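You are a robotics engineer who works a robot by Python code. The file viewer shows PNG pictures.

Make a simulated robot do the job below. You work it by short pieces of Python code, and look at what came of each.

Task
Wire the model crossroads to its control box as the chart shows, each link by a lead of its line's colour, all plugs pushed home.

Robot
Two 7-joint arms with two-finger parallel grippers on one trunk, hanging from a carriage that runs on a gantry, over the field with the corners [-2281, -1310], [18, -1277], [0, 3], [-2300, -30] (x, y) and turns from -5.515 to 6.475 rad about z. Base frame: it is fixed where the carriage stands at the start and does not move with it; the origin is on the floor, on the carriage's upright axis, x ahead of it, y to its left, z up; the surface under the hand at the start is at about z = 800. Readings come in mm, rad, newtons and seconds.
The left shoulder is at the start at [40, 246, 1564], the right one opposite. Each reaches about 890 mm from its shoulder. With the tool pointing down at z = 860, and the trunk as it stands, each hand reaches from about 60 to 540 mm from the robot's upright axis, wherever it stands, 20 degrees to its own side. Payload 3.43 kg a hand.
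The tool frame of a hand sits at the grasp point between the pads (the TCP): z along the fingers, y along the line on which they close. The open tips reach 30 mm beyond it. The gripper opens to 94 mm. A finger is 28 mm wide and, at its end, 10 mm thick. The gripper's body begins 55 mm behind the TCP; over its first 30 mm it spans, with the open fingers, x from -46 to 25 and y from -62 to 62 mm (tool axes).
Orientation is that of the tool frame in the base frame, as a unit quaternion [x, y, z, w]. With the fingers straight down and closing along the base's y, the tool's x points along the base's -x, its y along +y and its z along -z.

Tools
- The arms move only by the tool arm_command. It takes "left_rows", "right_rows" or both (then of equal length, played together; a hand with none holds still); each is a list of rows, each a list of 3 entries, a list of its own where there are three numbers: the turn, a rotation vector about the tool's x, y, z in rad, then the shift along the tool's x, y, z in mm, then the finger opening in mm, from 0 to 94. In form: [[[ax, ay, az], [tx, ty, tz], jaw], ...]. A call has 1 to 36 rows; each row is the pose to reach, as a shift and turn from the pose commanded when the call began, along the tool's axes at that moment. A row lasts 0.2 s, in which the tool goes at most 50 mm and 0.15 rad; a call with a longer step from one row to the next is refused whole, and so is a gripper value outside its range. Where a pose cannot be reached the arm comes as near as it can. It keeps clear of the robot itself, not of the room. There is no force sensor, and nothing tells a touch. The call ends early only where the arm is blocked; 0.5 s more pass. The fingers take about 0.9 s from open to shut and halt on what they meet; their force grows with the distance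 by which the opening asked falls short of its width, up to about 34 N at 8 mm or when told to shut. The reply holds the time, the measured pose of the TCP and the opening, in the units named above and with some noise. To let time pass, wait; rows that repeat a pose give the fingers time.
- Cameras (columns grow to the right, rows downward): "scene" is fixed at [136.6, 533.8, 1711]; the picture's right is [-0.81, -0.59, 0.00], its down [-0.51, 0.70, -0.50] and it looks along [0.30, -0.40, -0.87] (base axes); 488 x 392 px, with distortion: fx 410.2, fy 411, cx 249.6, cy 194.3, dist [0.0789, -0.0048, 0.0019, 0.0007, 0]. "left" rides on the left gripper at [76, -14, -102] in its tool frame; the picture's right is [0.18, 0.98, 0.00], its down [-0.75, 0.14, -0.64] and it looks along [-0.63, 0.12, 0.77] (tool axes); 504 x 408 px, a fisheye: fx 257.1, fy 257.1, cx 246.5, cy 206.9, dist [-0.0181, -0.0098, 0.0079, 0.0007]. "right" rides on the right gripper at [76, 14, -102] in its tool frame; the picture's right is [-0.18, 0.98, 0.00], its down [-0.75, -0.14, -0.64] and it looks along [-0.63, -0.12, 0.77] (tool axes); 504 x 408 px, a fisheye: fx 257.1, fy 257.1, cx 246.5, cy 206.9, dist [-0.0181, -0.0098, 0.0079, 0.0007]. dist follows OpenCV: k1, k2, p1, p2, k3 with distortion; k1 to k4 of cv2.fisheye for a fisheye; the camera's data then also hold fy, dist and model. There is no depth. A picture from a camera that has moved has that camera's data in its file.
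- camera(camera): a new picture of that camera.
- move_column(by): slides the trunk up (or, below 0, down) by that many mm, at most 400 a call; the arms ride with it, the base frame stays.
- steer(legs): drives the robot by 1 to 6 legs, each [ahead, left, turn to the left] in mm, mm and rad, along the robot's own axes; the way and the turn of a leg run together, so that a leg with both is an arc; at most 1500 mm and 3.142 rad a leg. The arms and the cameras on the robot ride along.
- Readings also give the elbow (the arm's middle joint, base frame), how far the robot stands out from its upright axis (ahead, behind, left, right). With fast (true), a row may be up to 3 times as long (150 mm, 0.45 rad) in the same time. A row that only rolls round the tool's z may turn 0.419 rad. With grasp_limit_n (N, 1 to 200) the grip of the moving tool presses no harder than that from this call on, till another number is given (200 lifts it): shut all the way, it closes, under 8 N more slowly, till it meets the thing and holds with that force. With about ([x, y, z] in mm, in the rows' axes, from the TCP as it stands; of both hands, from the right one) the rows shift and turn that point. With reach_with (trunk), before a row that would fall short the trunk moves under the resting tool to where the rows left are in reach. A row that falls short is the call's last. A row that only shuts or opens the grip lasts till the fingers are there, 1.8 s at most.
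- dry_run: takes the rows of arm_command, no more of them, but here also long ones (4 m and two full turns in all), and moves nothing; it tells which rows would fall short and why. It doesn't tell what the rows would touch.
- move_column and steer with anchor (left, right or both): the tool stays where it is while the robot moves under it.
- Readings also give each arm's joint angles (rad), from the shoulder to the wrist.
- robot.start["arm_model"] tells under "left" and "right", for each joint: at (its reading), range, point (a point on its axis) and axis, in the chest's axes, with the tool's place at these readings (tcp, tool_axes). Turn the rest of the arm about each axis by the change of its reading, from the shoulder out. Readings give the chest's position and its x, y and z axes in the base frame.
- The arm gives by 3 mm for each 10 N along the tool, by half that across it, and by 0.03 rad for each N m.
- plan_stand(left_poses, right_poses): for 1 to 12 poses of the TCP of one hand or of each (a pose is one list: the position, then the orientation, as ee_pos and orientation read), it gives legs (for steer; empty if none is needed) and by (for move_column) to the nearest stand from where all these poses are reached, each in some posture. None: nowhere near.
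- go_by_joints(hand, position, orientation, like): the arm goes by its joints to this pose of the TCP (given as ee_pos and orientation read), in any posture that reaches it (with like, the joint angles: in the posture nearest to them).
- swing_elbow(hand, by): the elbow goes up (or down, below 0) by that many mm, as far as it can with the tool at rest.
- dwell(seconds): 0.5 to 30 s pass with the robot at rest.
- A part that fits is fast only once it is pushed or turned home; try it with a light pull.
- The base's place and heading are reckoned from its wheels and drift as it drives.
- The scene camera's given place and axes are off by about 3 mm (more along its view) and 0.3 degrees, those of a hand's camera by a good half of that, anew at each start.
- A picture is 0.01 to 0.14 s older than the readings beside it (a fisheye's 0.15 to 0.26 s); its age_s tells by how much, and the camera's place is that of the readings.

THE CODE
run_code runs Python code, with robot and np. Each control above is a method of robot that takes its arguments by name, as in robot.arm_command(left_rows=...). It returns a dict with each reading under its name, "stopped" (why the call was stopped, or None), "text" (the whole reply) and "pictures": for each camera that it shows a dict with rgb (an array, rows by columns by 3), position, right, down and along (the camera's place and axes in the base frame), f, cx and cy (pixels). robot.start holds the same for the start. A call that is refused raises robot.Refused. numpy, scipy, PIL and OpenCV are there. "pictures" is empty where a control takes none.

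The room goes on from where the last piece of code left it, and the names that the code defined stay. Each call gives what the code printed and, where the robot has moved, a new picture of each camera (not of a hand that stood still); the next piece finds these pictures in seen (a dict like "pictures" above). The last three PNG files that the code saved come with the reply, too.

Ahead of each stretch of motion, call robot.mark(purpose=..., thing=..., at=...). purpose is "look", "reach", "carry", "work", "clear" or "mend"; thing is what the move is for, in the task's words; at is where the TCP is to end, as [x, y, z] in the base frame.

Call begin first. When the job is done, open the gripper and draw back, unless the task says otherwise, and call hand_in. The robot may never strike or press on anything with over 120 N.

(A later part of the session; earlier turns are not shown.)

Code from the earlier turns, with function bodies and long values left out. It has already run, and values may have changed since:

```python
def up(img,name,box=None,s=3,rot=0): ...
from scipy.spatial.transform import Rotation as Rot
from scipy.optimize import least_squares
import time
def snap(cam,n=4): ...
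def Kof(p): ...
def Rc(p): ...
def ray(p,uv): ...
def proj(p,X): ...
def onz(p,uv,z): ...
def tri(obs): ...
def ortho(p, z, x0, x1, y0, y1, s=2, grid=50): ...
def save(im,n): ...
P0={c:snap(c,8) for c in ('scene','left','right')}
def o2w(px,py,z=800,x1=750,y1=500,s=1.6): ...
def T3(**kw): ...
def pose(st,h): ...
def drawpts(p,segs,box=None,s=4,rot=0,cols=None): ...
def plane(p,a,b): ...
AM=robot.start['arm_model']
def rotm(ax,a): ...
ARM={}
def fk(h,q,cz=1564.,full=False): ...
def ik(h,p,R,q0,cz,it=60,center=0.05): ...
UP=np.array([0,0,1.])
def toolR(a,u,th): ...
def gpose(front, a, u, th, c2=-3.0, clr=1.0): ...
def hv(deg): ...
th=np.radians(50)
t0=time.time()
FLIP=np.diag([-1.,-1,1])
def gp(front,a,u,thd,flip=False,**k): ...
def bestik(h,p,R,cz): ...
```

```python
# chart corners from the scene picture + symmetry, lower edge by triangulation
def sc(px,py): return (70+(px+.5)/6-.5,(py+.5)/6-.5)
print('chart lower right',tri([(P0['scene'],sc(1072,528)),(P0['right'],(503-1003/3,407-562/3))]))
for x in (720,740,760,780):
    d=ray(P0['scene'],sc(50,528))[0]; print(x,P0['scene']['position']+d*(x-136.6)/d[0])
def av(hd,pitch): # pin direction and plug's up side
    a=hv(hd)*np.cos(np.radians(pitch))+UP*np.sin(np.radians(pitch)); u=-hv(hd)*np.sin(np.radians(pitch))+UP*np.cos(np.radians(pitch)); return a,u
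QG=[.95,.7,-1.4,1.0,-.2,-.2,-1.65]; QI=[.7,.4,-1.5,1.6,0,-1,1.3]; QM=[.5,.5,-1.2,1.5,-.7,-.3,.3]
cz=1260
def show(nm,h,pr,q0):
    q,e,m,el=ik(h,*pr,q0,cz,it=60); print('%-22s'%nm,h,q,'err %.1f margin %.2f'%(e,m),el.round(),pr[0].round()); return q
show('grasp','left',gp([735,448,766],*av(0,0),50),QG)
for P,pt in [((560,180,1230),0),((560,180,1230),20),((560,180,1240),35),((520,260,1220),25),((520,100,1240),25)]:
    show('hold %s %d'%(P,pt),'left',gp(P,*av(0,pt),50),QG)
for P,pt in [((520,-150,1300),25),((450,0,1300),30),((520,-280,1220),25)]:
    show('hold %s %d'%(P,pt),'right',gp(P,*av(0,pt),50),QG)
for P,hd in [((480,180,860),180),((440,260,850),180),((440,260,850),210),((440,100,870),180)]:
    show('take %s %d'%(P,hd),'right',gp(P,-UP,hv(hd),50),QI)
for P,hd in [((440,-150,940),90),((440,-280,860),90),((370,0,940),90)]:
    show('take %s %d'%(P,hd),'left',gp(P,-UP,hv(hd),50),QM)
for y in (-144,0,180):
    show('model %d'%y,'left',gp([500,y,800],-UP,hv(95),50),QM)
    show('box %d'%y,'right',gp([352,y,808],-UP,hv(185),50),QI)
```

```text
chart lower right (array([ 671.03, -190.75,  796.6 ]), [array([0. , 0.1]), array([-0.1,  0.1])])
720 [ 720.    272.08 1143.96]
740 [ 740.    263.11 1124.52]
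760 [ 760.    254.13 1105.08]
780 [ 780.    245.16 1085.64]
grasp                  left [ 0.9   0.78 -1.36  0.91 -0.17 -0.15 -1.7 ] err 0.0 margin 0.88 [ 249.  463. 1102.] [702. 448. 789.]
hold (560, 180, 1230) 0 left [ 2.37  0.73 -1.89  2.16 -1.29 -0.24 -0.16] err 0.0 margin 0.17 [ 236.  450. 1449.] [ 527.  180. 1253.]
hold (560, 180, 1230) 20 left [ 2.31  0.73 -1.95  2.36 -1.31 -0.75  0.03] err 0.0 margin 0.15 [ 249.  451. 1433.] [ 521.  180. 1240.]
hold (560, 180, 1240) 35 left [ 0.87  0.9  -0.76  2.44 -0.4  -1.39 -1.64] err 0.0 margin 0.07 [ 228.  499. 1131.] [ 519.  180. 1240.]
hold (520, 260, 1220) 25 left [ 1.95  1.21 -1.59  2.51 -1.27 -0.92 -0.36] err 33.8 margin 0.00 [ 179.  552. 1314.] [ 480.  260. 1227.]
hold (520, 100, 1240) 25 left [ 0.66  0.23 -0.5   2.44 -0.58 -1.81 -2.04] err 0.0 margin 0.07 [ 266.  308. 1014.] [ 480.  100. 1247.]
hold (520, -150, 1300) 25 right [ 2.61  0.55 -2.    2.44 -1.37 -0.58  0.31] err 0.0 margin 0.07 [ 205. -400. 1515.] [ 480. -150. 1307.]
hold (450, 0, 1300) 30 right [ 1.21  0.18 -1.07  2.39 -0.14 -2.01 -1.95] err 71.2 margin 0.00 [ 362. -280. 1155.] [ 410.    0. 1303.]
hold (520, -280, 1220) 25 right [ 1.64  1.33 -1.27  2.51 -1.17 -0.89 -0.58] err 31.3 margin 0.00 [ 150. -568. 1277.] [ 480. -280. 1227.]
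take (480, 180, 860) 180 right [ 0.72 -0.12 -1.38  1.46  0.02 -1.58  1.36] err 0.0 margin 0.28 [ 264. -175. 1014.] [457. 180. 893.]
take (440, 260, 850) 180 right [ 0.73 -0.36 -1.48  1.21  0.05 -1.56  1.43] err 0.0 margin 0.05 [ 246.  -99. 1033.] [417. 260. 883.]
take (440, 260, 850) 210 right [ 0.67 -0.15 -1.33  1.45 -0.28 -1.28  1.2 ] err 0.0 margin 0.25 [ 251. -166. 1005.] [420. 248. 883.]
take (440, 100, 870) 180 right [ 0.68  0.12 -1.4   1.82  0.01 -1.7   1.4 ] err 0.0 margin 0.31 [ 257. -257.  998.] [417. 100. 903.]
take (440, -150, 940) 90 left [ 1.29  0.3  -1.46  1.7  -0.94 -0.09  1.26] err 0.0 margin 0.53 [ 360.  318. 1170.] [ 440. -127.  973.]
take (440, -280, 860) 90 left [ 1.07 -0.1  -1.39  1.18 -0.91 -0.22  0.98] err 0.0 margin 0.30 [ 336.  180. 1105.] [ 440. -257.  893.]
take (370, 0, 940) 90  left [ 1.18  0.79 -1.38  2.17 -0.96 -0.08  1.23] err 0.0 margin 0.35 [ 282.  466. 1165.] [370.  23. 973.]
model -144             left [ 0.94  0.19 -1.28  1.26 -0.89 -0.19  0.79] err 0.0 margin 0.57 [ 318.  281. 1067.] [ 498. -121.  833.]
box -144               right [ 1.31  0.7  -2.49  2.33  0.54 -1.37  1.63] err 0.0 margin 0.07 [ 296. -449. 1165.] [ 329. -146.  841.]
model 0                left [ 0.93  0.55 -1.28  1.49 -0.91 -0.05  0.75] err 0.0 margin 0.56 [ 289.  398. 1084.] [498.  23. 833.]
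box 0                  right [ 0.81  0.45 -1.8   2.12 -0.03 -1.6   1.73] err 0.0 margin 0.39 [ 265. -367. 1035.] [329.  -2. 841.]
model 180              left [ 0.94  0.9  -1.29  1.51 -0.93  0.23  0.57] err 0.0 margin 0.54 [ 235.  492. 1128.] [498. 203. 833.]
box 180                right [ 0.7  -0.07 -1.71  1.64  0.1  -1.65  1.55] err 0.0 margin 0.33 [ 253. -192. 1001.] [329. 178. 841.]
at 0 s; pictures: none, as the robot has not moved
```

```python
HS=('left','right')
G={'st':robot.start,'cmd':{h:(pose(robot.start,h)[0],pose(robot.start,h)[1]) for h in HS},'jaw':{h:94. for h in HS}}
def Q(R): return [float(v) for v in Rot.from_matrix(R).as_quat()]
def rv(R): return Rot.from_matrix(R).as_rotvec()
def ex(v): return Rot.from_rotvec(v).as_matrix()
def report(r):
    G['st']=r
    s='t=%.1f stopped=%s cz=%.0f'%(r['clock'],r['stopped'],r['chest position'][2])
    for h in HS:
        p,R=pose(r,h); c=G['cmd'][h]
        s+='\n %s p=%s dp=%s dr=%s w=%.1f q=%s el=%s'%(h,p,p-c[0],np.degrees(rv(R@c[1].T)),r[h+'_grip_width'],np.array(r[h+'_joint angles']),np.round(r[h+'_elbow']))
    print(s)
def slerp(A,B,t): return ex(rv(B@A.T)*t)@A
def bez(ctrl,t):
    P=[(np.array(p,float),R) for p,R in ctrl]
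    while len(P)>1: P=[(a[0]*(1-t)+b[0]*t,slerp(a[1],b[1],t)) for a,b in zip(P[:-1],P[1:])]
    return P[0]
def curve(way,blend=.5,n=14):
    # polyline of poses with rounded corners
    if len(way)==2: return [bez(way,t) for t in np.linspace(0,1,2*n)]
    out=[way[0]]; last=way[0]
    for i in range(1,len(way)-1):
        b=blend[i-1] if np.iterable(blend) else blend
        a=bez([way[i],way[i-1]],b); c=bez([way[i],way[i+1]],b)
        out+=[bez([last,a],t) for t in np.linspace(0,1,n)[1:]]+[bez([a,way[i],c],t) for t in np.linspace(0,1,n)[1:]]; last=c
    return out+[bez([last,way[-1]],t) for t in np.linspace(0,1,n)[1:]]
def cost(C,v,w): return np.r_[0,np.cumsum([np.hypot(np.linalg.norm(b[0]-a[0])/v,np.linalg.norm(rv(b[1]@a[1].T))/w)+1e-9 for a,b in zip(C[:-1],C[1:])])]
def prof(N,ramp):
    t=(np.arange(N)+.5); r=min(ramp,N/2); v=np.sin(np.pi/2*np.minimum(1,np.minimum(t,N-t)/r))**1.5; return np.cumsum(v)/v.sum(),v.max()/v.sum()
def plan(ways,v=45,w=.14,ramp=3,blend=.5,N=None):
    Cs={h:curve([G['cmd'][h]]+list(W),blend[h] if isinstance(blend,dict) else blend) for h,W in ways.items()}; Ls={h:cost(C,v,w) for h,C in Cs.items()}
    L=max(l[-1] for l in Ls.values()); n=N or 1
    while prof(n,ramp)[1]*L>1: n+=1
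    s=prof(n,ramp)[0]; out={}
    for h,C in Cs.items():
        l=Ls[h]; out[h]=[]
        for x in s*l[-1]:
            i=min(max(np.searchsorted(l,x),1),len(l)-1); out[h].append(bez([C[i-1],C[i]],min(1,(x-l[i-1])/(l[i]-l[i-1]))))
    return out
def torows(h,poses,jaw):
    p0,R0=G['cmd'][h]; jaw=G['jaw'][h] if jaw is None else jaw
    if not np.iterable(jaw): jaw=[jaw]*len(poses)
    jaw=list(jaw)+[jaw[-1]]*(len(poses)-len(jaw))
    return [[[float(x) for x in rv(R0.T@R)],[float(x) for x in R0.T@(p-p0)],float(j)] for (p,R),j in zip(poses,jaw)]
def dry(PL,jaw={}):
    r=robot.dry_run(**{h+'_rows':torows(h,P,jaw.get(h)) for h,P in PL.items()}); print('DRY',{h:len(P) for h,P in PL.items()},r['text'])
def run(PL,jaw={},**kw):
    rows={h:torows(h,P,jaw.get(h)) for h,P in PL.items()}
    r=robot.arm_command(**{h+'_rows':x for h,x in rows.items()},**kw)
    for h,P in PL.items(): G['cmd'][h]=P[-1]; G['jaw'][h]=rows[h][-1][2]
    report(r)
    if r['stopped']: print(r['text'])
    return r
def joints(h,pr,like):
    r=robot.go_by_joints(hand=h,position=[float(x) for x in pr[0]],orientation=Q(pr[1]),like=[float(x) for x in like]); G['cmd'][h]=pr; report(r); return r
def column(by,**kw):
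    r=robot.move_column(by=by,**kw)
    for h in HS:
        if kw.get('anchor') not in (h,'both'): G['cmd'][h]=(G['cmd'][h][0]+UP*by,G['cmd'][h][1])
    report(r); return r
def mark(purpose,thing,at): robot.mark(purpose=purpose,thing=thing,at=[float(round(x,1)) for x in at])
def sh(pr,d=(0,0,0),tz=0): return (pr[0]+np.array(d,float)+pr[1][:,2]*tz,pr[1])
cz=1320; DZ=1564-cz
preL=sh(gp([735,448,766],*av(0,0),50,c2=-4),(0,0,15),-50)
waitR=gp([430,20,900],-UP,hv(215),50)
qL=show('pre','left',preL,QG); qR=show('wait','right',waitR,QI)
for h,q in (('left',qL),('right',qR)):
    for t in np.linspace(0,1,7):
        p,R,pts,_=fk(h,ARM[h]['at']*(1-t)+q*t,1564,True); print(h,p.round(),pts[3].round(),pts[5].round())
dry({'left':[bez([G['cmd']['left'],sh(preL,(0,0,DZ))],t) for t in (.5,1)]})
dry({'right':[sh(waitR,(0,0,DZ))]})
```

```text
pre                    left [ 0.81  0.88 -1.34  1.08 -0.12 -0.21 -1.69] err 0.0 margin 1.05 [ 218.  487. 1160.] [662. 448. 836.]
wait                   right [ 0.5   0.53 -1.07  2.07 -0.68 -1.1   1.35] err 0.0 margin 0.45 [ 199. -393. 1057.] [411.   7. 933.]
left [ 441.  459. 1086.] [ 122.  292. 1237.] [ 441.  459. 1276.]
left [ 557.  440. 1128.] [ 158.  326. 1255.] [ 509.  397. 1307.]
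left [ 641.  405. 1162.] [ 187.  360. 1279.] [ 547.  344. 1315.]
left [ 692.  372. 1173.] [ 208.  393. 1307.] [ 562.  316. 1299.]
left [ 712.  360. 1158.] [ 221.  425. 1338.] [ 561.  322. 1267.]
left [ 702.  384. 1122.] [ 224.  457. 1370.] [ 546.  368. 1230.]
left [ 662.  448. 1080.] [ 218.  487. 1404.] [ 517.  448. 1202.]
right [ 463.   -5. 1034.] [ 154. -187. 1249.] [ 463.   -4. 1224.]
right [ 498.  -13. 1072.] [ 166. -221. 1249.] [ 458.  -13. 1257.]
right [ 514.  -12. 1109.] [ 176. -256. 1252.] [ 441.  -18. 1284.]
right [ 512.   -6. 1140.] [ 185. -291. 1260.] [ 417.  -24. 1303.]
right [ 492.    3. 1162.] [ 193. -325. 1270.] [ 385.  -33. 1315.]
right [ 458.    8. 1174.] [ 197. -360. 1284.] [ 350.  -45. 1320.]
right [ 411.    7. 1177.] [ 199. -393. 1301.] [ 311.  -63. 1323.]
DRY {'left': 2} every row is in reach
DRY {'right': 1} every row is in reach
at 0 s; pictures: scene
```

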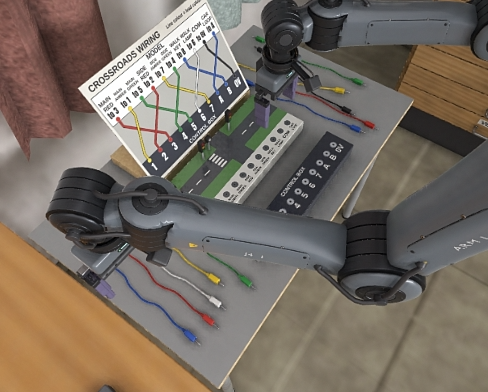

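```python
LOG=[]
def shot(cam,tag,n=5):
    p=snap(cam,n); p.pop('all'); p['tag']=tag; p['cam']=cam
    if cam in HS: p['tool']=pose(G['st'],cam); p['cmd']=G['cmd'][cam]; p['w']=G['st'][cam+'_grip_width']
    LOG.append(p); return p
for c in P0: 
    P0[c]['tag']='start';P0[c]['cam']=c
    if c in HS: P0[c]['tool']=pose(robot.start,c); P0[c]['cmd']=P0[c]['tool']
    LOG.append(P0[c])
mark('reach','blue lead: ready to take its second plug',waitR[0])
joints('right',sh(waitR,(0,0,DZ)),qR)
a1=shot('right','high wait')
mark('reach','far plug of the left blue lead',preL[0])
joints('left',sh(preL,(0,0,DZ)),qL)
a2=shot('left','high pre'); s1=shot('scene','high')
column(-DZ)
a3=shot('right','wait'); a4=shot('left','pre')
save(ortho(s1,765,200,900,-520,600,1.4),'a.png')
up(a3['rgb'],'b.png',None,3,180); up(a4['rgb'],'c.png',None,3)
```

```text
t=2.0 stopped=None cz=1564
 left p=[ 441.7  458.5 1086.3] dp=[ 0.   0.  -0.1] dr=[0. 0. 0.] w=94.4 q=[ 0.16  0.09  0.46  1.58  0.05 -1.76 -0.53] el=[ 121.  291. 1240.]
 right p=[ 411.     7.8 1176.8] dp=[-0.03  1.08 -0.51] dr=[-0.04  0.04 -0.22] w=94.2 q=[ 0.5   0.53 -1.08  2.06 -0.68 -1.1   1.36] el=[ 197. -392. 1301.]
t=5.6 stopped=None cz=1564
 left p=[ 662.3  447.8 1079.8] dp=[-0.09 -0.2  -0.49] dr=[-0.1   0.05 -0.05] w=94.4 q=[ 0.79  0.87 -1.29  1.08 -0.13 -0.21 -1.72] el=[ 215.  488. 1399.]
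 right p=[ 411.1    6.2 1177.1] dp=[ 0.07 -0.52 -0.21] dr=[-0.15  0.01 -0.25] w=94.2 q=[ 0.5   0.53 -1.08  2.06 -0.68 -1.1   1.35] el=[ 200. -392. 1302.]
t=9.3 stopped=None cz=1322
 left p=[663.8 448.2 836.5] dp=[1.41 0.2  0.21] dr=[-0.15  0.05  0.06] w=94.4 q=[ 0.81  0.87 -1.33  1.08 -0.12 -0.21 -1.7 ] el=[ 217.  487. 1157.]
 right p=[411.1   6.  934.5] dp=[ 0.07 -0.72  1.19] dr=[-0.15  0.01 -0.25] w=94.2 q=[ 0.5   0.53 -1.08  2.07 -0.68 -1.1   1.36] el=[ 200. -391. 1058.]
at 9 s; pictures: scene, right, left, a.png, b.png, c.png
```

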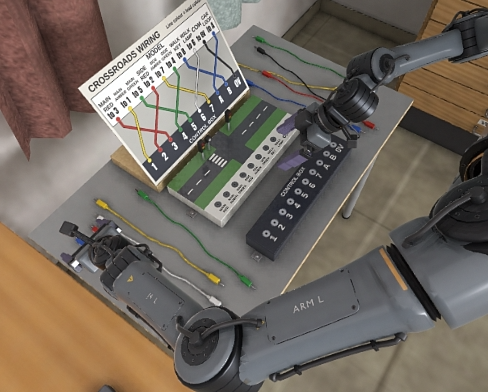

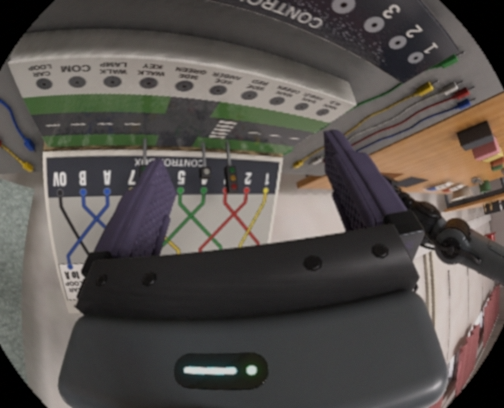

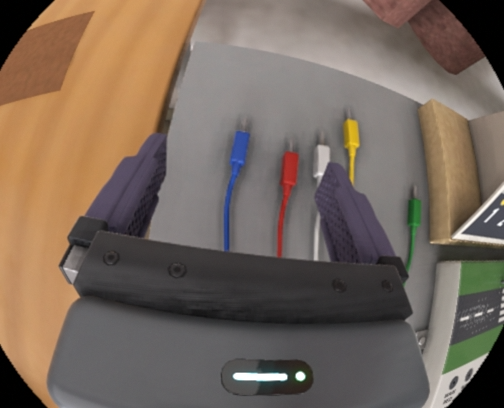

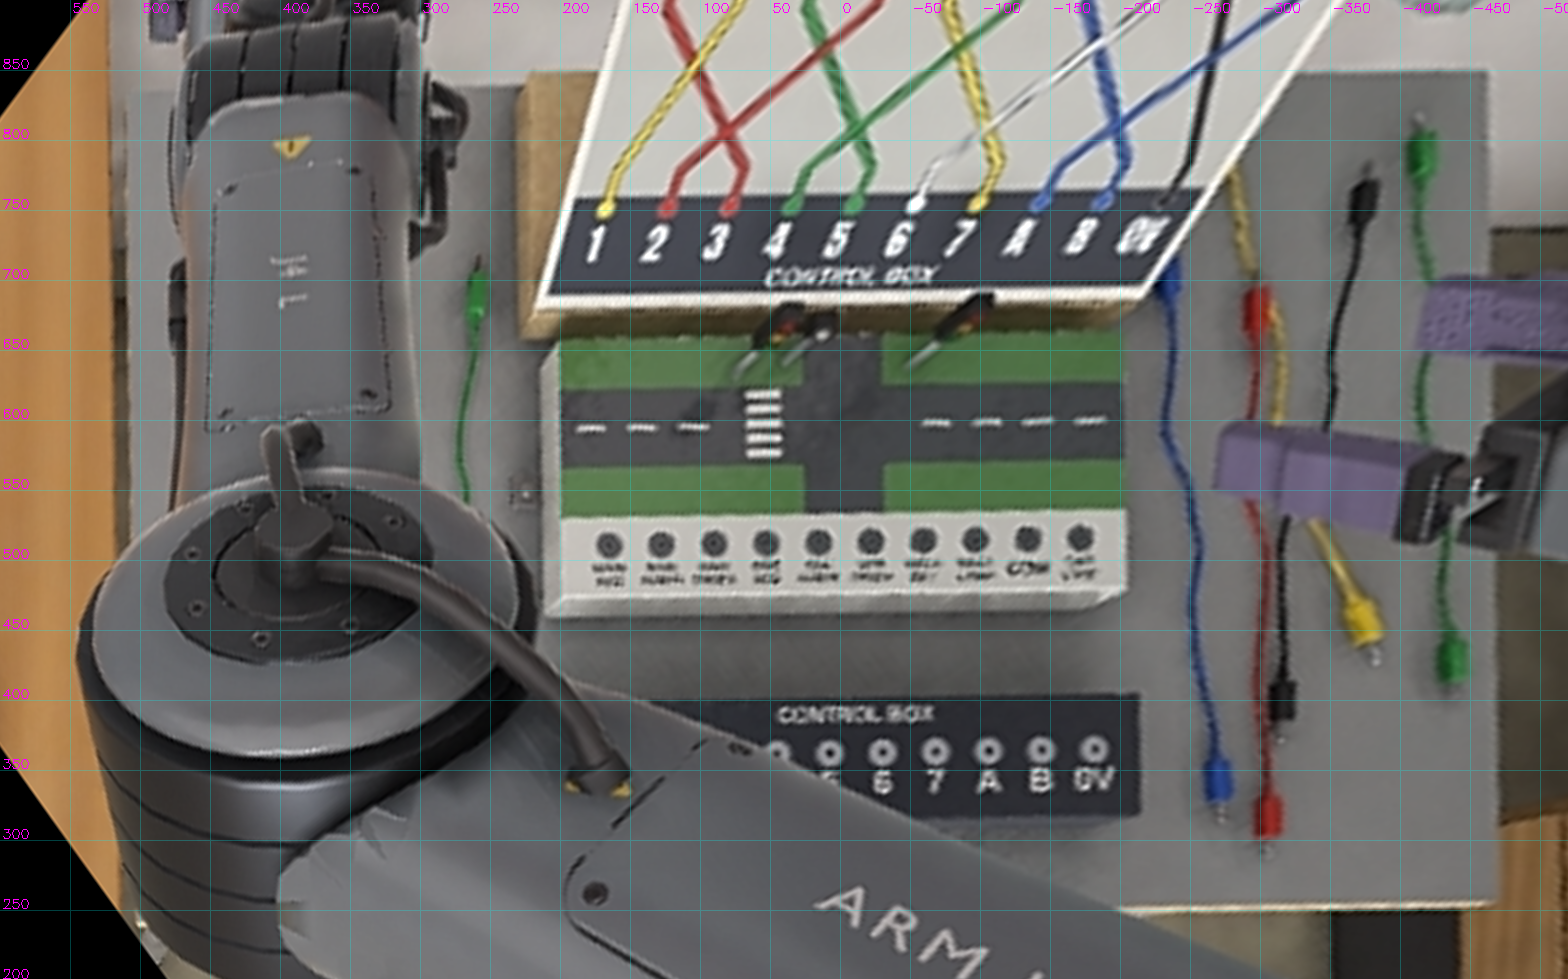

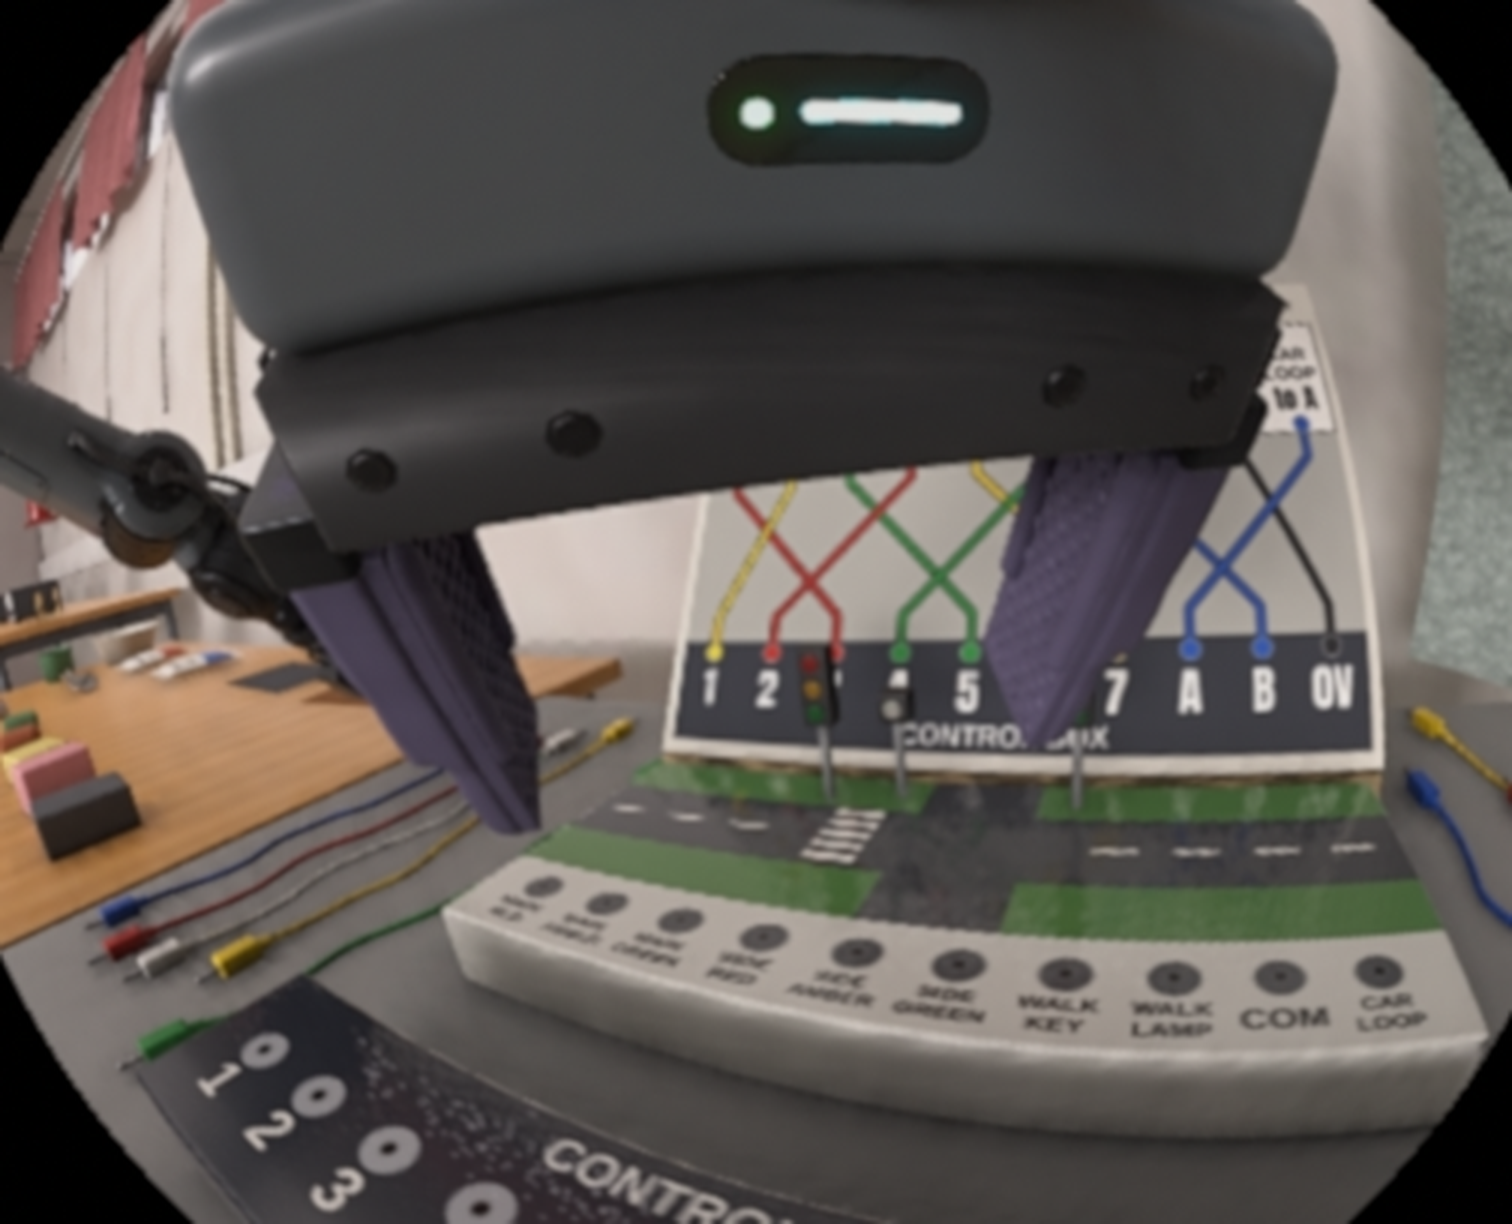

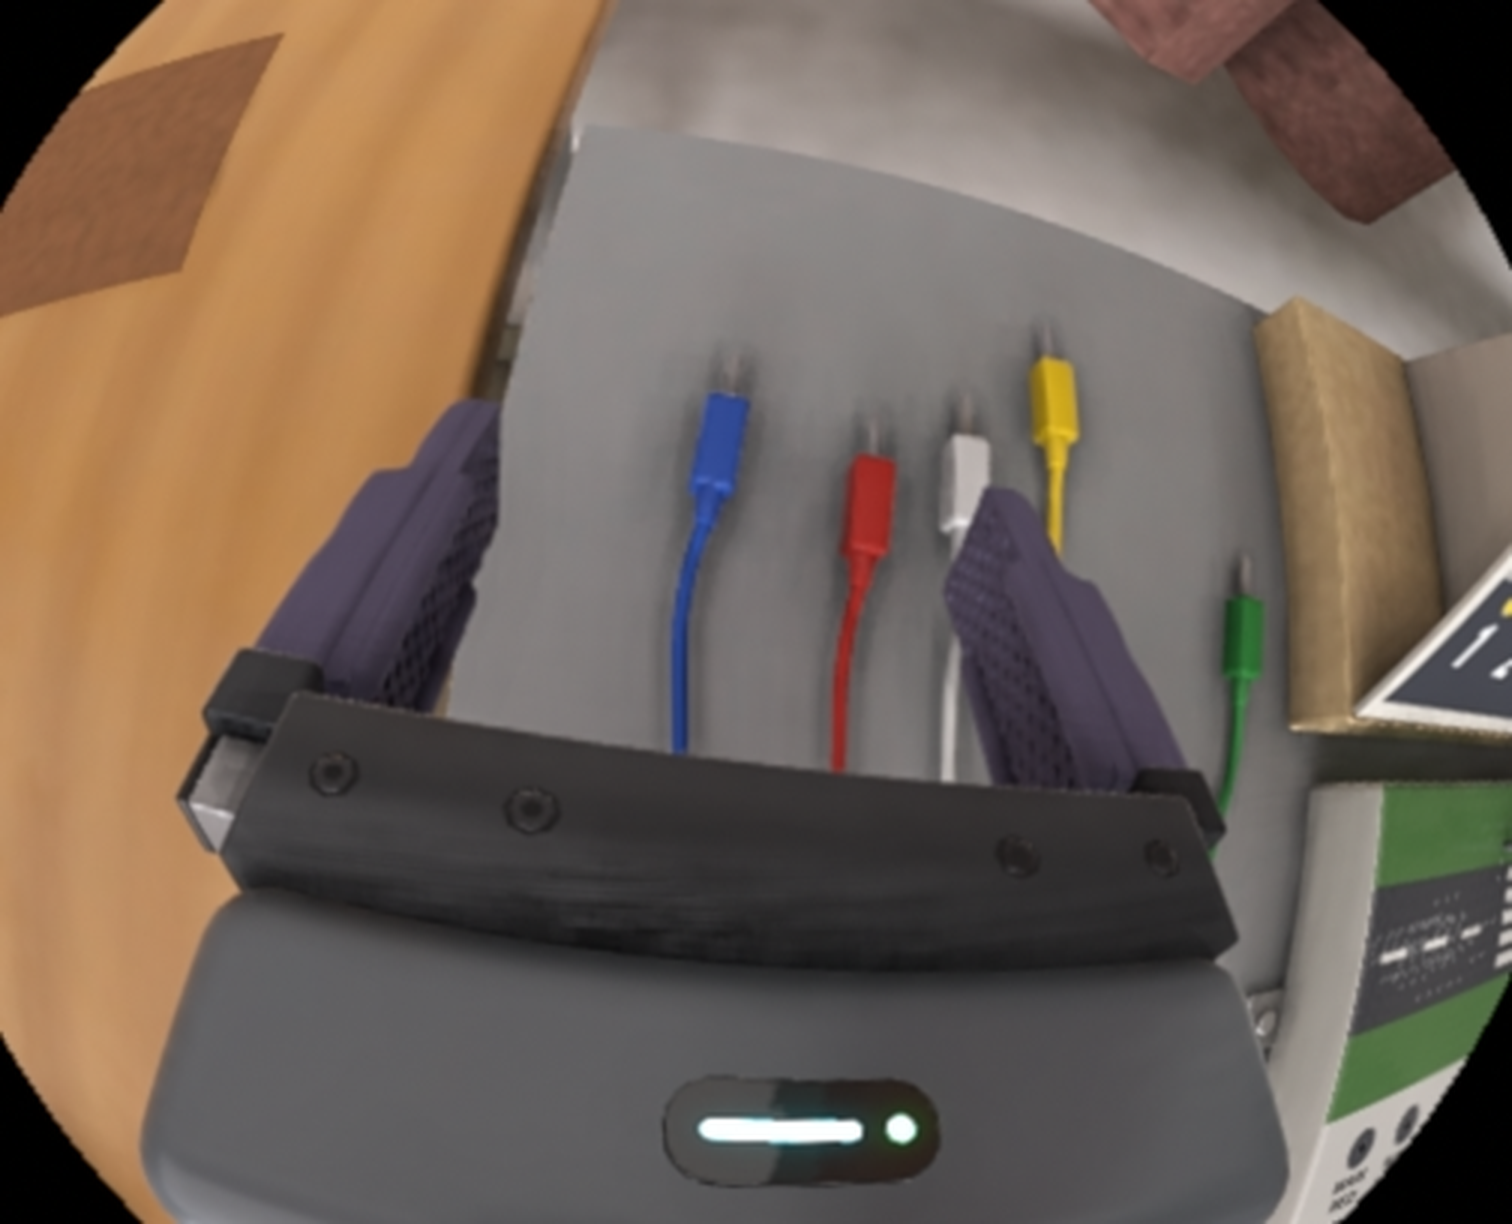

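```python
from scipy.ndimage import map_coordinates, gaussian_filter
for p in LOG:
    if p['cam'] in HS:
        t,R=p['tool']; tc,Rcm=p['cmd']; print(p['cam'],p['tag'],p['position'],(p['position']-t)@R,(p['position']-tc)@Rcm,np.degrees(rv(Rcm.T@Rc(p))))
def samp(img,uv): return np.stack([map_coordinates(img[...,c],[uv[...,1],uv[...,0]],order=3,mode='nearest',prefilter=False) for c in range(3)],-1)
def ring(p,C,sign,r0=8.6,rng=3.,it=3,angs=None):
    img=p['rgb'].astype(float); C=np.array(C,float); an=np.arange(48)*np.pi/24; D=np.c_[np.cos(an),np.sin(an),0*an]
    for k in range(it):
        rs=r0+np.arange(-rng,rng+.01,.1); X=C+D[:,None]*rs[None,:,None]; uv=proj(p,X).reshape(len(an),len(rs),2)
        if uv.min()<2 or uv[...,0].max()>img.shape[1]-3 or uv[...,1].max()>img.shape[0]-3: return None
        g=np.gradient(samp(img,uv).mean(-1),axis=1)*sign*10; j=g.argmax(1); s=g.max(1); ok=(j>0)&(j<len(rs)-1)&(s>.25*np.median(s))
        if angs is not None: ok&=angs(D)
        if ok.sum()<16: return None
        res=np.linalg.norm(uv[:,-1]-uv[:,0],axis=1)/(2*rng)
        f=least_squares(lambda v:((rs[j]-D[:,:2]@v[:2]-v[2])*res)[ok],[0,0,r0],loss='cauchy',f_scale=.25)
        C=C+np.r_[f.x[:2],0]; r0=f.x[2]; rng=max(2.,rng*.8)
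    return dict(C=C,r=r0,uv=proj(p,C)[0],rms=np.sqrt(np.mean(np.minimum(f.fun**2,1))),n=ok.sum(),s=np.median(s))
ROW={'m':np.array([499.8,18.5,800.,.008]),'b':np.array([352.,16.,808.,.010])}; PITCH=36.
def sock(r,i,ROW_=None,pitch=None):
    v=(ROW_ or ROW)[r]; d=(4.5-i)*(pitch or PITCH); return np.array([v[0]-d*np.sin(v[3]),v[1]+d*np.cos(v[3]),v[2]])
def rings(p,which=None,rng=4.,verbose=True):
    out={}
    for r in 'mb':
        for i in range(10):
            if which is not None and (r,i) not in which: continue
            o=ring(p,sock(r,i),1 if r=='m' else -1,rng=rng)
            if o and o['n']>=34 and o['rms']<.35 and 7.5<o['r']<10 and o['s']>8:
                out[r,i]=o['uv']
                if verbose: print(' ',r,i,(o['C']-sock(r,i))[:2],'r %.2f rms %.2f n %d s %.0f'%(o['r'],o['rms'],o['n'],o['s']))
    return out
for p in LOG:
    print(p['cam'],p['tag']); p['rings']=rings(p)
up(a1['rgb'],'a.png',None,2.5,180); up(a2['rgb'],'b.png',None,2.5)
up(a3['rgb'],'c.png',(100,0,440,110),5,180)
```

```text
left start [ 364.9  445.2 1187.4] [  76.8  -13.3 -101. ] [  76.8  -13.3 -101. ] [-33.23 -27.58  75.96]
right start [ 388.    10.1 1135.5] [  74.97   14.45 -101.77] [  74.97   14.45 -101.77] [-28.83 -35.09  96.12]
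right high wait [ 301.6  -52.5 1206.1] [  76.45   12.88 -102.24] [  76.18   14.26 -101.51] [-28.83 -35.12  96.06]
left high pre [ 632.4  463.4 1203.4] [  75.39  -15.35 -102.45] [  75.03  -15.4  -102.1 ] [-33.39 -27.54  75.81]
right wait [299.7 -53.4 963.5] [  77.56   14.62 -102.71] [  76.87   14.61 -103.91] [-28.69 -35.07  96.1 ]
left pre [632.5 462.7 959.5] [  74.05  -14.2  -103.12] [  75.17  -14.7  -102.09] [-33.31 -27.55  75.82]
scene start
  m 1 [-1.56 -1.53] r 8.95 rms 0.08 n 48 s 25
  m 2 [-1.11 -1.99] r 8.81 rms 0.06 n 48 s 24
  m 3 [-1.12 -1.84] r 8.78 rms 0.06 n 48 s 22
  m 4 [-0.87 -1.79] r 8.94 rms 0.08 n 48 s 24
  m 5 [-0.44 -1.77] r 9.04 rms 0.08 n 48 s 24
  m 6 [-0.06 -1.95] r 8.80 rms 0.14 n 48 s 22
  m 7 [ 0.19 -1.65] r 8.76 rms 0.09 n 48 s 23
  m 8 [ 0.3  -1.88] r 8.91 rms 0.10 n 48 s 21
  m 9 [ 0.9  -1.84] r 8.81 rms 0.09 n 48 s 22
  b 3 [-0.1  -2.39] r 8.91 rms 0.07 n 48 s 22
  b 4 [ 0.07 -2.65] r 8.72 rms 0.10 n 48 s 22
  b 5 [ 0.35 -2.55] r 8.98 rms 0.08 n 48 s 22
  b 6 [ 0.75 -2.73] r 8.99 rms 0.07 n 48 s 21
  b 7 [ 0.71 -2.83] r 8.82 rms 0.06 n 48 s 20
  b 8 [ 1.04 -2.86] r 8.89 rms 0.10 n 48 s 19
  b 9 [ 1.08 -3.03] r 8.91 rms 0.07 n 48 s 19
left start
  m 0 [-0.54  1.14] r 8.53 rms 0.04 n 48 s 23
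  m 1 [-0.39  1.31] r 8.46 rms 0.04 n 48 s 20
  m 2 [-0.19  1.05] r 8.41 rms 0.05 n 48 s 18
  m 3 [0.04 1.19] r 8.33 rms 0.06 n 48 s 17
  m 4 [0.28 1.04] r 8.32 rms 0.05 n 48 s 16
  m 5 [0.51 0.97] r 8.35 rms 0.06 n 48 s 15
  m 6 [0.57 1.17] r 8.18 rms 0.07 n 48 s 15
  b 0 [0.04 0.43] r 9.30 rms 0.13 n 48 s 23
  b 1 [0.18 0.3 ] r 9.22 rms 0.13 n 48 s 21
  b 2 [ 0.28 -0.08] r 9.18 rms 0.09 n 48 s 20
  b 3 [ 0.26 -0.16] r 9.28 rms 0.16 n 48 s 21
right start
  m 0 [-1.   -1.07] r 8.48 rms 0.06 n 48 s 24
  m 1 [-0.76 -0.62] r 8.56 rms 0.05 n 48 s 25
  m 2 [-0.57 -0.7 ] r 8.54 rms 0.07 n 48 s 25
  m 3 [-0.28 -0.62] r 8.58 rms 0.07 n 48 s 24
  m 4 [-0.18 -0.51] r 8.63 rms 0.06 n 48 s 24
  m 5 [ 0.03 -0.31] r 8.65 rms 0.08 n 48 s 25
  m 6 [ 0.23 -0.29] r 8.70 rms 0.07 n 48 s 23
  m 7 [ 0.41 -0.22] r 8.73 rms 0.09 n 48 s 23
  m 8 [ 0.55 -0.32] r 8.66 rms 0.07 n 48 s 23
  m 9 [ 0.88 -0.3 ] r 8.57 rms 0.06 n 48 s 22
  b 6 [0.7  0.21] r 9.27 rms 0.08 n 48 s 24
  b 7 [ 0.67 -0.  ] r 9.31 rms 0.10 n 48 s 23
  b 8 [ 0.83 -0.29] r 9.33 rms 0.10 n 48 s 23
  b 9 [ 0.91 -0.44] r 9.35 rms 0.08 n 48 s 23
right high wait
left high pre
  m 5 [-1.02  3.08] r 8.23 rms 0.07 n 48 s 15
  m 6 [-0.8   2.82] r 8.22 rms 0.08 n 48 s 14
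  m 7 [-0.61  3.  ] r 8.07 rms 0.11 n 48 s 13
  m 8 [-0.64  2.9 ] r 8.04 rms 0.10 n 48 s 13
  b 9 [-1.27  0.95] r 9.17 rms 0.25 n 43 s 8
scene high
  m 0 [-1.73 -1.86] r 8.73 rms 0.11 n 48 s 25
  m 1 [-1.56 -1.52] r 8.94 rms 0.08 n 48 s 25
  m 2 [-1.11 -2.  ] r 8.79 rms 0.06 n 48 s 25
  m 3 [-1.13 -1.85] r 8.77 rms 0.06 n 48 s 22
  m 4 [-0.88 -1.82] r 8.93 rms 0.07 n 48 s 24
  m 5 [-0.45 -1.79] r 9.03 rms 0.08 n 48 s 25
  m 6 [-0.07 -1.95] r 8.81 rms 0.14 n 48 s 23
  m 7 [ 0.2  -1.64] r 8.75 rms 0.09 n 48 s 23
  m 8 [ 0.3  -1.88] r 8.91 rms 0.10 n 48 s 22
  m 9 [ 0.87 -1.85] r 8.80 rms 0.09 n 48 s 22
  b 4 [ 0.04 -2.64] r 8.72 rms 0.09 n 48 s 21
  b 5 [ 0.33 -2.55] r 8.99 rms 0.07 n 48 s 22
  b 6 [ 0.76 -2.73] r 8.98 rms 0.06 n 48 s 21
  b 7 [ 0.7  -2.83] r 8.84 rms 0.06 n 48 s 20
  b 8 [ 1.06 -2.89] r 8.88 rms 0.09 n 48 s 19
  b 9 [ 1.1  -3.02] r 8.89 rms 0.07 n 48 s 19
right wait
  m 0 [-4.34 -5.76] r 8.47 rms 0.17 n 48 s 14
  m 1 [-4.23 -4.86] r 8.44 rms 0.10 n 48 s 17
  m 2 [-3.97 -4.37] r 8.53 rms 0.10 n 48 s 18
  m 3 [-3.71 -3.75] r 8.55 rms 0.08 n 48 s 20
  m 4 [-3.48 -3.17] r 8.57 rms 0.12 n 48 s 22
  m 5 [-3.17 -2.61] r 8.73 rms 0.08 n 48 s 25
  m 6 [-2.97 -2.15] r 8.67 rms 0.08 n 48 s 26
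  m 7 [-2.75 -1.8 ] r 8.73 rms 0.09 n 48 s 25
  m 8 [-2.51 -1.52] r 8.76 rms 0.08 n 48 s 24
  m 9 [-2.26 -1.13] r 8.65 rms 0.05 n 48 s 25
  b 0 [-0.96 -1.15] r 9.31 rms 0.08 n 48 s 23
  b 1 [-0.9  -0.67] r 9.31 rms 0.05 n 48 s 28
  b 2 [-0.88 -0.75] r 9.26 rms 0.06 n 48 s 31
left pre
  m 0 [-1.14  5.68] r 8.59 rms 0.15 n 48 s 23
  m 1 [-0.81  6.33] r 8.40 rms 0.26 n 48 s 18
at 9 s; pictures: a.png, b.png, c.png
```

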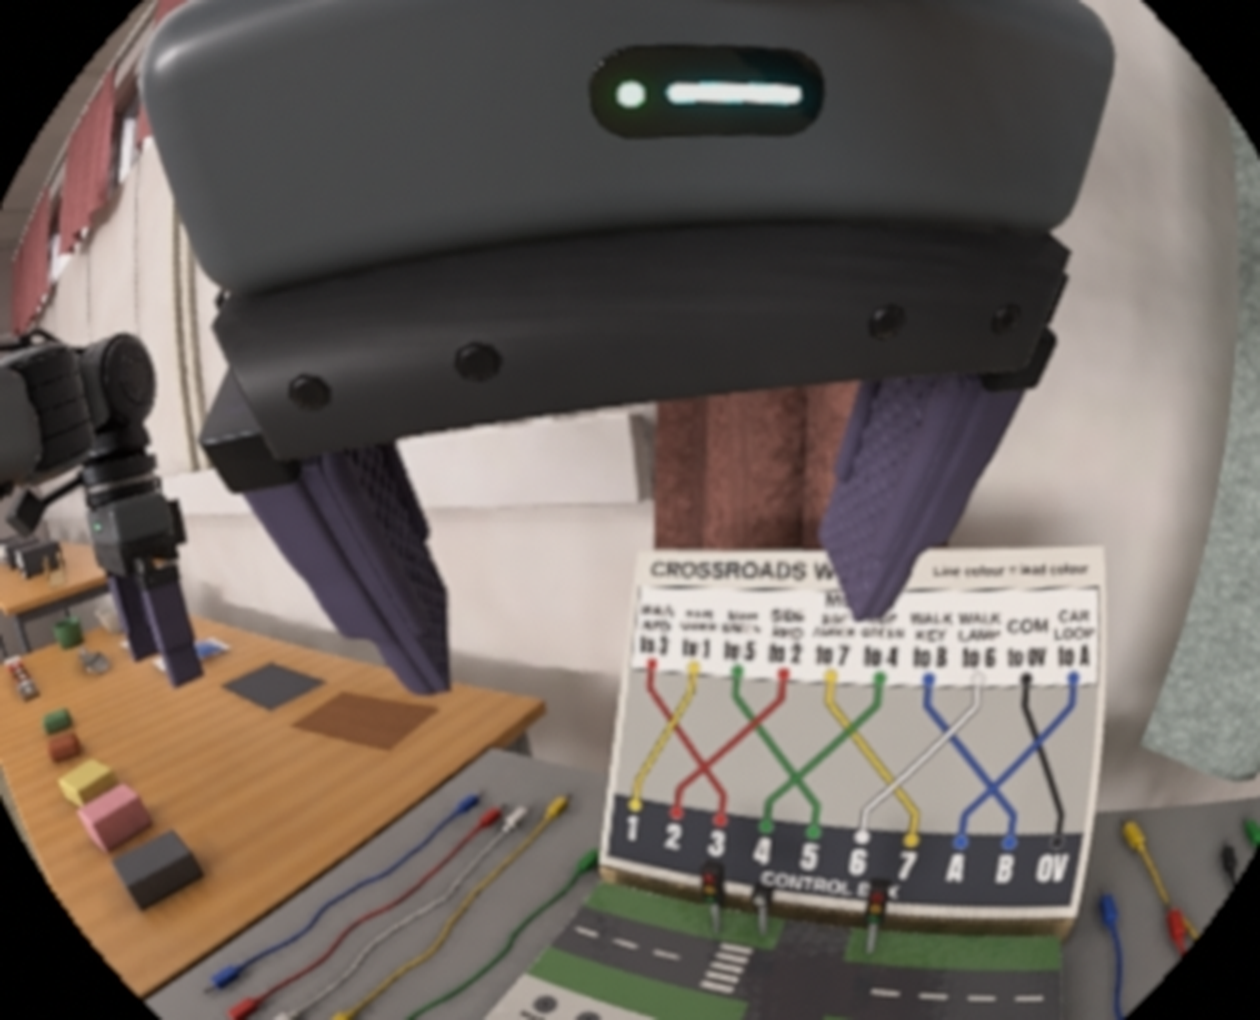

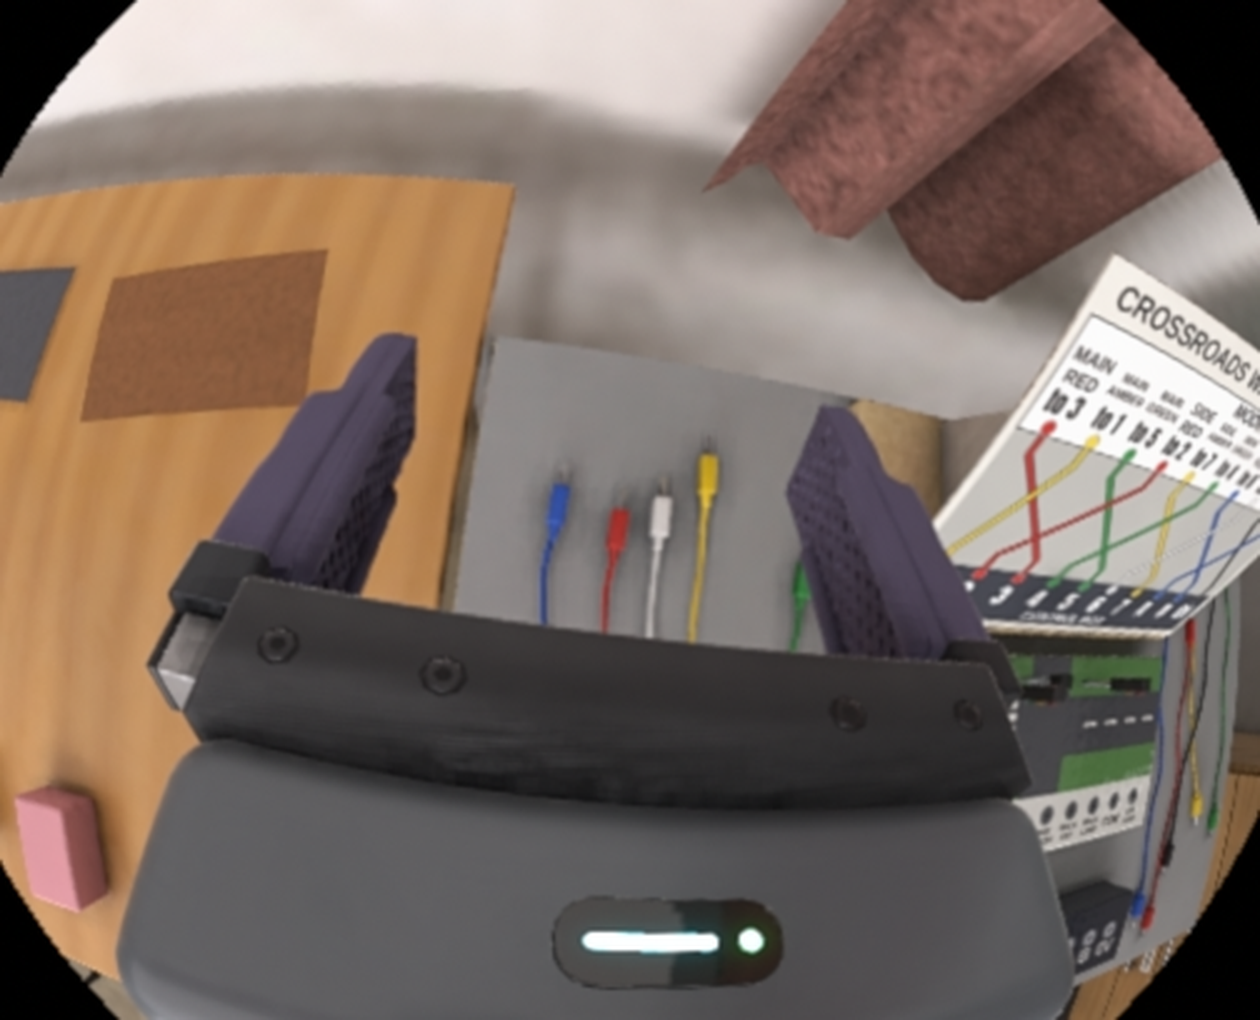

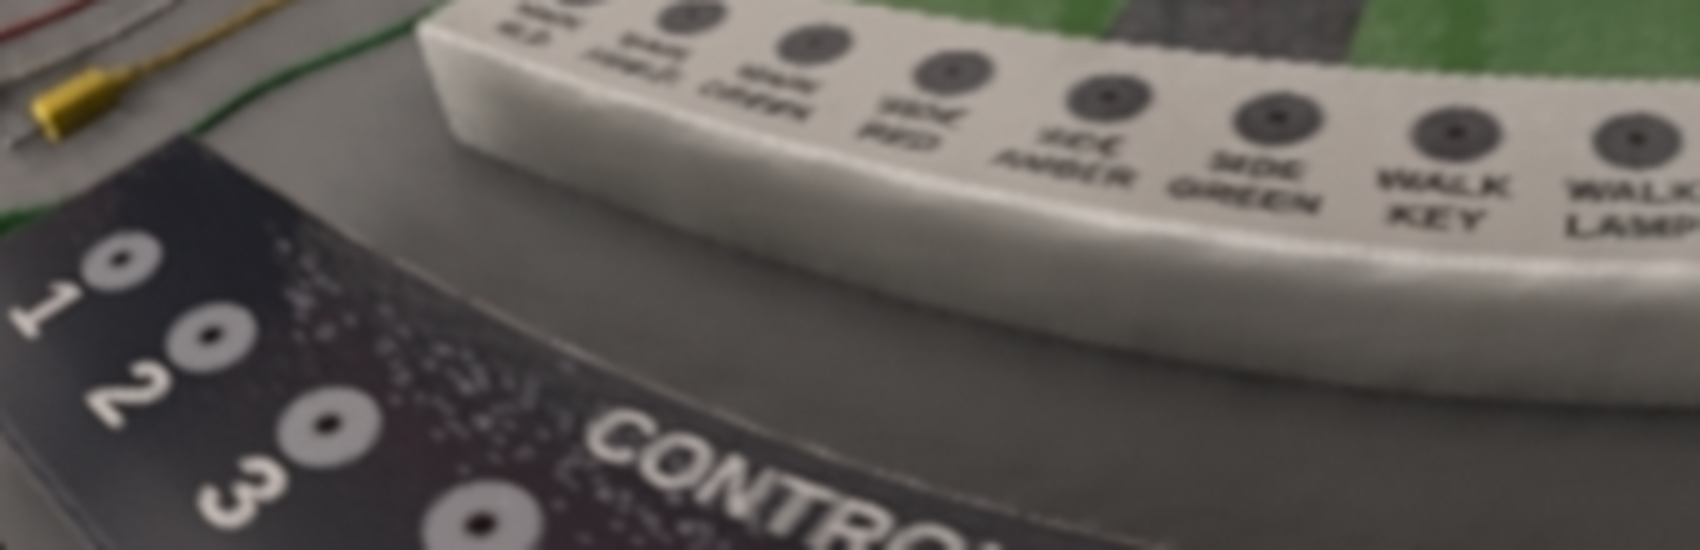

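```python
TC={'left':np.array([76,-14,-102.]),'right':np.array([76,14,-102.])}
RTC={h:Rot.from_matrix([p['tool'][1].T@Rc(p) for p in LOG if p['cam']==h]).mean().as_matrix() for h in HS}
def nomR(sg):
    al=np.array([-76,-14*sg,92.]); return al/np.linalg.norm(al)
for h in HS: print(h,RTC[h].T.round(4)*100)
CAL={'left':np.zeros(6),'right':np.zeros(6),'scene':np.zeros(6)}
def prep(p):
    if 'raw' not in p:
        p['raw']=(p['position'].copy(),Rc(p)); p['d']=np.zeros(6)
        p['lin']=(p['rgb']/255.)**2.2
        if p['cam'] in HS:
            h=p['cam']; R=p['raw'][1]@RTC[h].T; p['T0']=((p['tool'][0]+p['raw'][0]-R@TC[h])/2,R)
    return p
def setcam(p,cal=None,d=None):
    prep(p); c=(cal or CAL)[p['cam']]; d=p['d'] if d is None else d
    if p['cam']=='scene': pos=p['raw'][0]+c[:3]; R=ex(c[3:])@p['raw'][1]
    else:
        h=p['cam']; t=p['T0'][0]+d[:3]; Rt=ex(d[3:])@p['T0'][1]; p['T']=(t,Rt)
        pos=t+Rt@(TC[h]+c[:3]); R=Rt@ex(c[3:])@RTC[h]
    p['position']=pos; p['right'],p['down'],p['along']=R.T; p['R']=R; return p
_Rc=Rc
def Rc(p): return p['R'] if 'R' in p else _Rc(p)
for p in LOG: setcam(p)
def BA(imgs,verbose=True,sig=.12,sp=.55,sr=.001):
    global PITCH
    H=[p for p in imgs if p['cam'] in HS and p.get('rings')]; Sx=[p for p in imgs if p['cam']=='scene' and p.get('rings')][-1:]
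    x0=np.r_[ROW['m'],ROW['b'],PITCH,CAL['left'],CAL['right'],CAL['scene'],np.concatenate([p['d'] for p in H])]
    def res(x,det=False):
        row={'m':x[:4],'b':x[4:8]}; cal={'left':x[9:15],'right':x[15:21],'scene':x[21:27]}
        r=[[(x[8]-36)/.03,(x[3]-x[7])/.0005],x[9:12]/1.5,x[12:15]/.003,x[15:18]/1.5,x[18:21]/.003,x[21:24]/3.5,x[24:27]/.005]
        for k,p in enumerate(H+Sx):
            d=x[27+6*k:33+6*k] if k<len(H) else None; setcam(p,cal,d)
            ks=list(p['rings']); e=proj(p,[sock(a,i,row,x[8]) for a,i in ks])-np.array([p['rings'][q] for q in ks])
            if det: print('  ',p['cam'],p['tag'],len(ks),'rms %.2f'%np.sqrt((e**2).mean()),'' if d is None else (d[:3],np.degrees(d[3:])))
            e=e.ravel()/sig; r.append(e/(1+(e/3)**2)**.25)
            if d is not None: r+=[d[:3]/sp,d[3:]/sr]
        return np.concatenate(r)
    sc_=np.r_[[1,1,1,.003]*2,.05,[1,1,1,.003,.003,.003]*(3+len(H))]
    f=least_squares(res,x0,x_scale=sc_); x=f.x
    ROW['m'],ROW['b'],PITCH=x[:4].copy(),x[4:8].copy(),x[8]
    for k,c in enumerate(('left','right','scene')): CAL[c]=x[9+6*k:15+6*k].copy()
    for k,p in enumerate(H): p['d']=x[27+6*k:33+6*k].copy()
    res(x,verbose)
    for p in LOG: setcam(p)
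    sd=np.sqrt(np.diag(np.linalg.inv(f.jac.T@f.jac)))
    print('m',ROW['m'][:3],'%.4f'%ROW['m'][3],'b',ROW['b'][:3],'%.4f'%ROW['b'][3],'pitch %.3f'%PITCH,'sd',sd[:3],sd[4:7])
    for k,c in enumerate(CAL): print(c,CAL[c][:3],np.degrees(CAL[c][3:]),'sd',sd[9+6*k:12+6*k])
BA(LOG)
for p in LOG: p['rings']=rings(p,rng=2.5,verbose=False)
BA(LOG)
print('bench corner',tri([(a1,(503-543/2.5,407-706/2.5)),(a2,(515/2.5,185/2.5)),(a3,(503-620/3,407-660/3))]))
print('table corner',tri([(a1,(503-490/2.5,407-752/2.5)),(a2,(495/2.5,337/2.5)),(a4,(583/3,125/3))]))
print('chart top left',tri([(a1,(503-640/2.5,407-548/2.5)),(a2,(1113/2.5,254/2.5)),(s1,sc(50,528))]))
```

```text
left [[ 18.44  98.29   0.01]
 [-75.37  14.14 -64.19]
 [-63.09  11.83  76.68]]
right [[-18.47  98.28   0.1 ]
 [-75.32 -14.08 -64.26]
 [-63.14 -11.94  76.62]]
   left start 11 rms 0.03 (array([ 0.09, -0.11, -0.16]), array([ 0.02, -0.  ,  0.  ]))
   right start 14 rms 0.06 (array([-0.29, -0.28, -0.16]), array([-0.03,  0.01, -0.01]))
   left high pre 5 rms 0.04 (array([ 0.06,  0.14, -0.21]), array([ 0.03, -0.01,  0.  ]))
   right wait 13 rms 0.06 (array([-0.  ,  0.45,  0.22]), array([ 0.04, -0.01,  0.03]))
   left pre 2 rms 0.03 (array([ 0.11, -0.25,  0.32]), array([-0.02,  0.01,  0.01]))
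   scene high 16 rms 0.04 
m [500.31  19.09 798.08] 0.0135 b [352.69  17.45 808.33] 0.0139 pitch 36.016 sd [0.65 0.59 0.82] [0.67 0.66 0.82]
left [0.79 0.07 1.58] [-0.02 -0.02 -0.03] sd [0.69 0.67 0.83]
right [-0.33  0.66  1.13] [-0.14 -0.12 -0.02] sd [0.72 0.76 0.83]
scene [ 1.04  2.22 -0.91] [ 0.07 -0.04 -0.09] sd [2.15 1.69 1.81]
   left start 11 rms 0.03 (array([ 0.1 , -0.11, -0.16]), array([ 0.02, -0.  ,  0.  ]))
   right start 14 rms 0.06 (array([-0.29, -0.26, -0.14]), array([-0.03,  0.01, -0.01]))
   left high pre 4 rms 0.04 (array([ 0.04,  0.12, -0.22]), array([ 0.03, -0.01,  0.  ]))
   right wait 13 rms 0.06 (array([0.02, 0.45, 0.21]), array([ 0.04, -0.  ,  0.03]))
   left pre 2 rms 0.03 (array([ 0.11, -0.25,  0.33]), array([-0.02,  0.01,  0.01]))
   scene high 16 rms 0.04 
m [500.3   19.19 798.03] 0.0134 b [352.66  17.56 808.34] 0.0138 pitch 36.017 sd [0.67 0.63 0.83] [0.68 0.71 0.82]
left [0.64 0.22 1.54] [-0.02  0.   -0.02] sd [0.78 0.76 0.85]
right [-0.38  0.73  1.14] [-0.14 -0.11 -0.01] sd [0.74 0.78 0.83]
scene [ 1.15  2.3  -0.75] [ 0.08 -0.03 -0.1 ] sd [2.18 1.71 1.84]
bench corner (array([994.99, 529.67, 746.82]), [array([-0.4,  1.5]), array([-0.1,  1.2]), array([ 0.3, -0.9])])
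table corner (array([844.46, 516.08, 750.21]), [array([-0.3,  0.9]), array([ 0.2, -0.2]), array([-0.9,  3. ])])
chart top left (array([ 816.5 ,  231.21, 1051.92]), [array([ 0.3, -0.6]), array([ 0.3, -0.1]), array([-0.2, -0.5])])
at 9 s; pictures: none, as the robot has not moved
```

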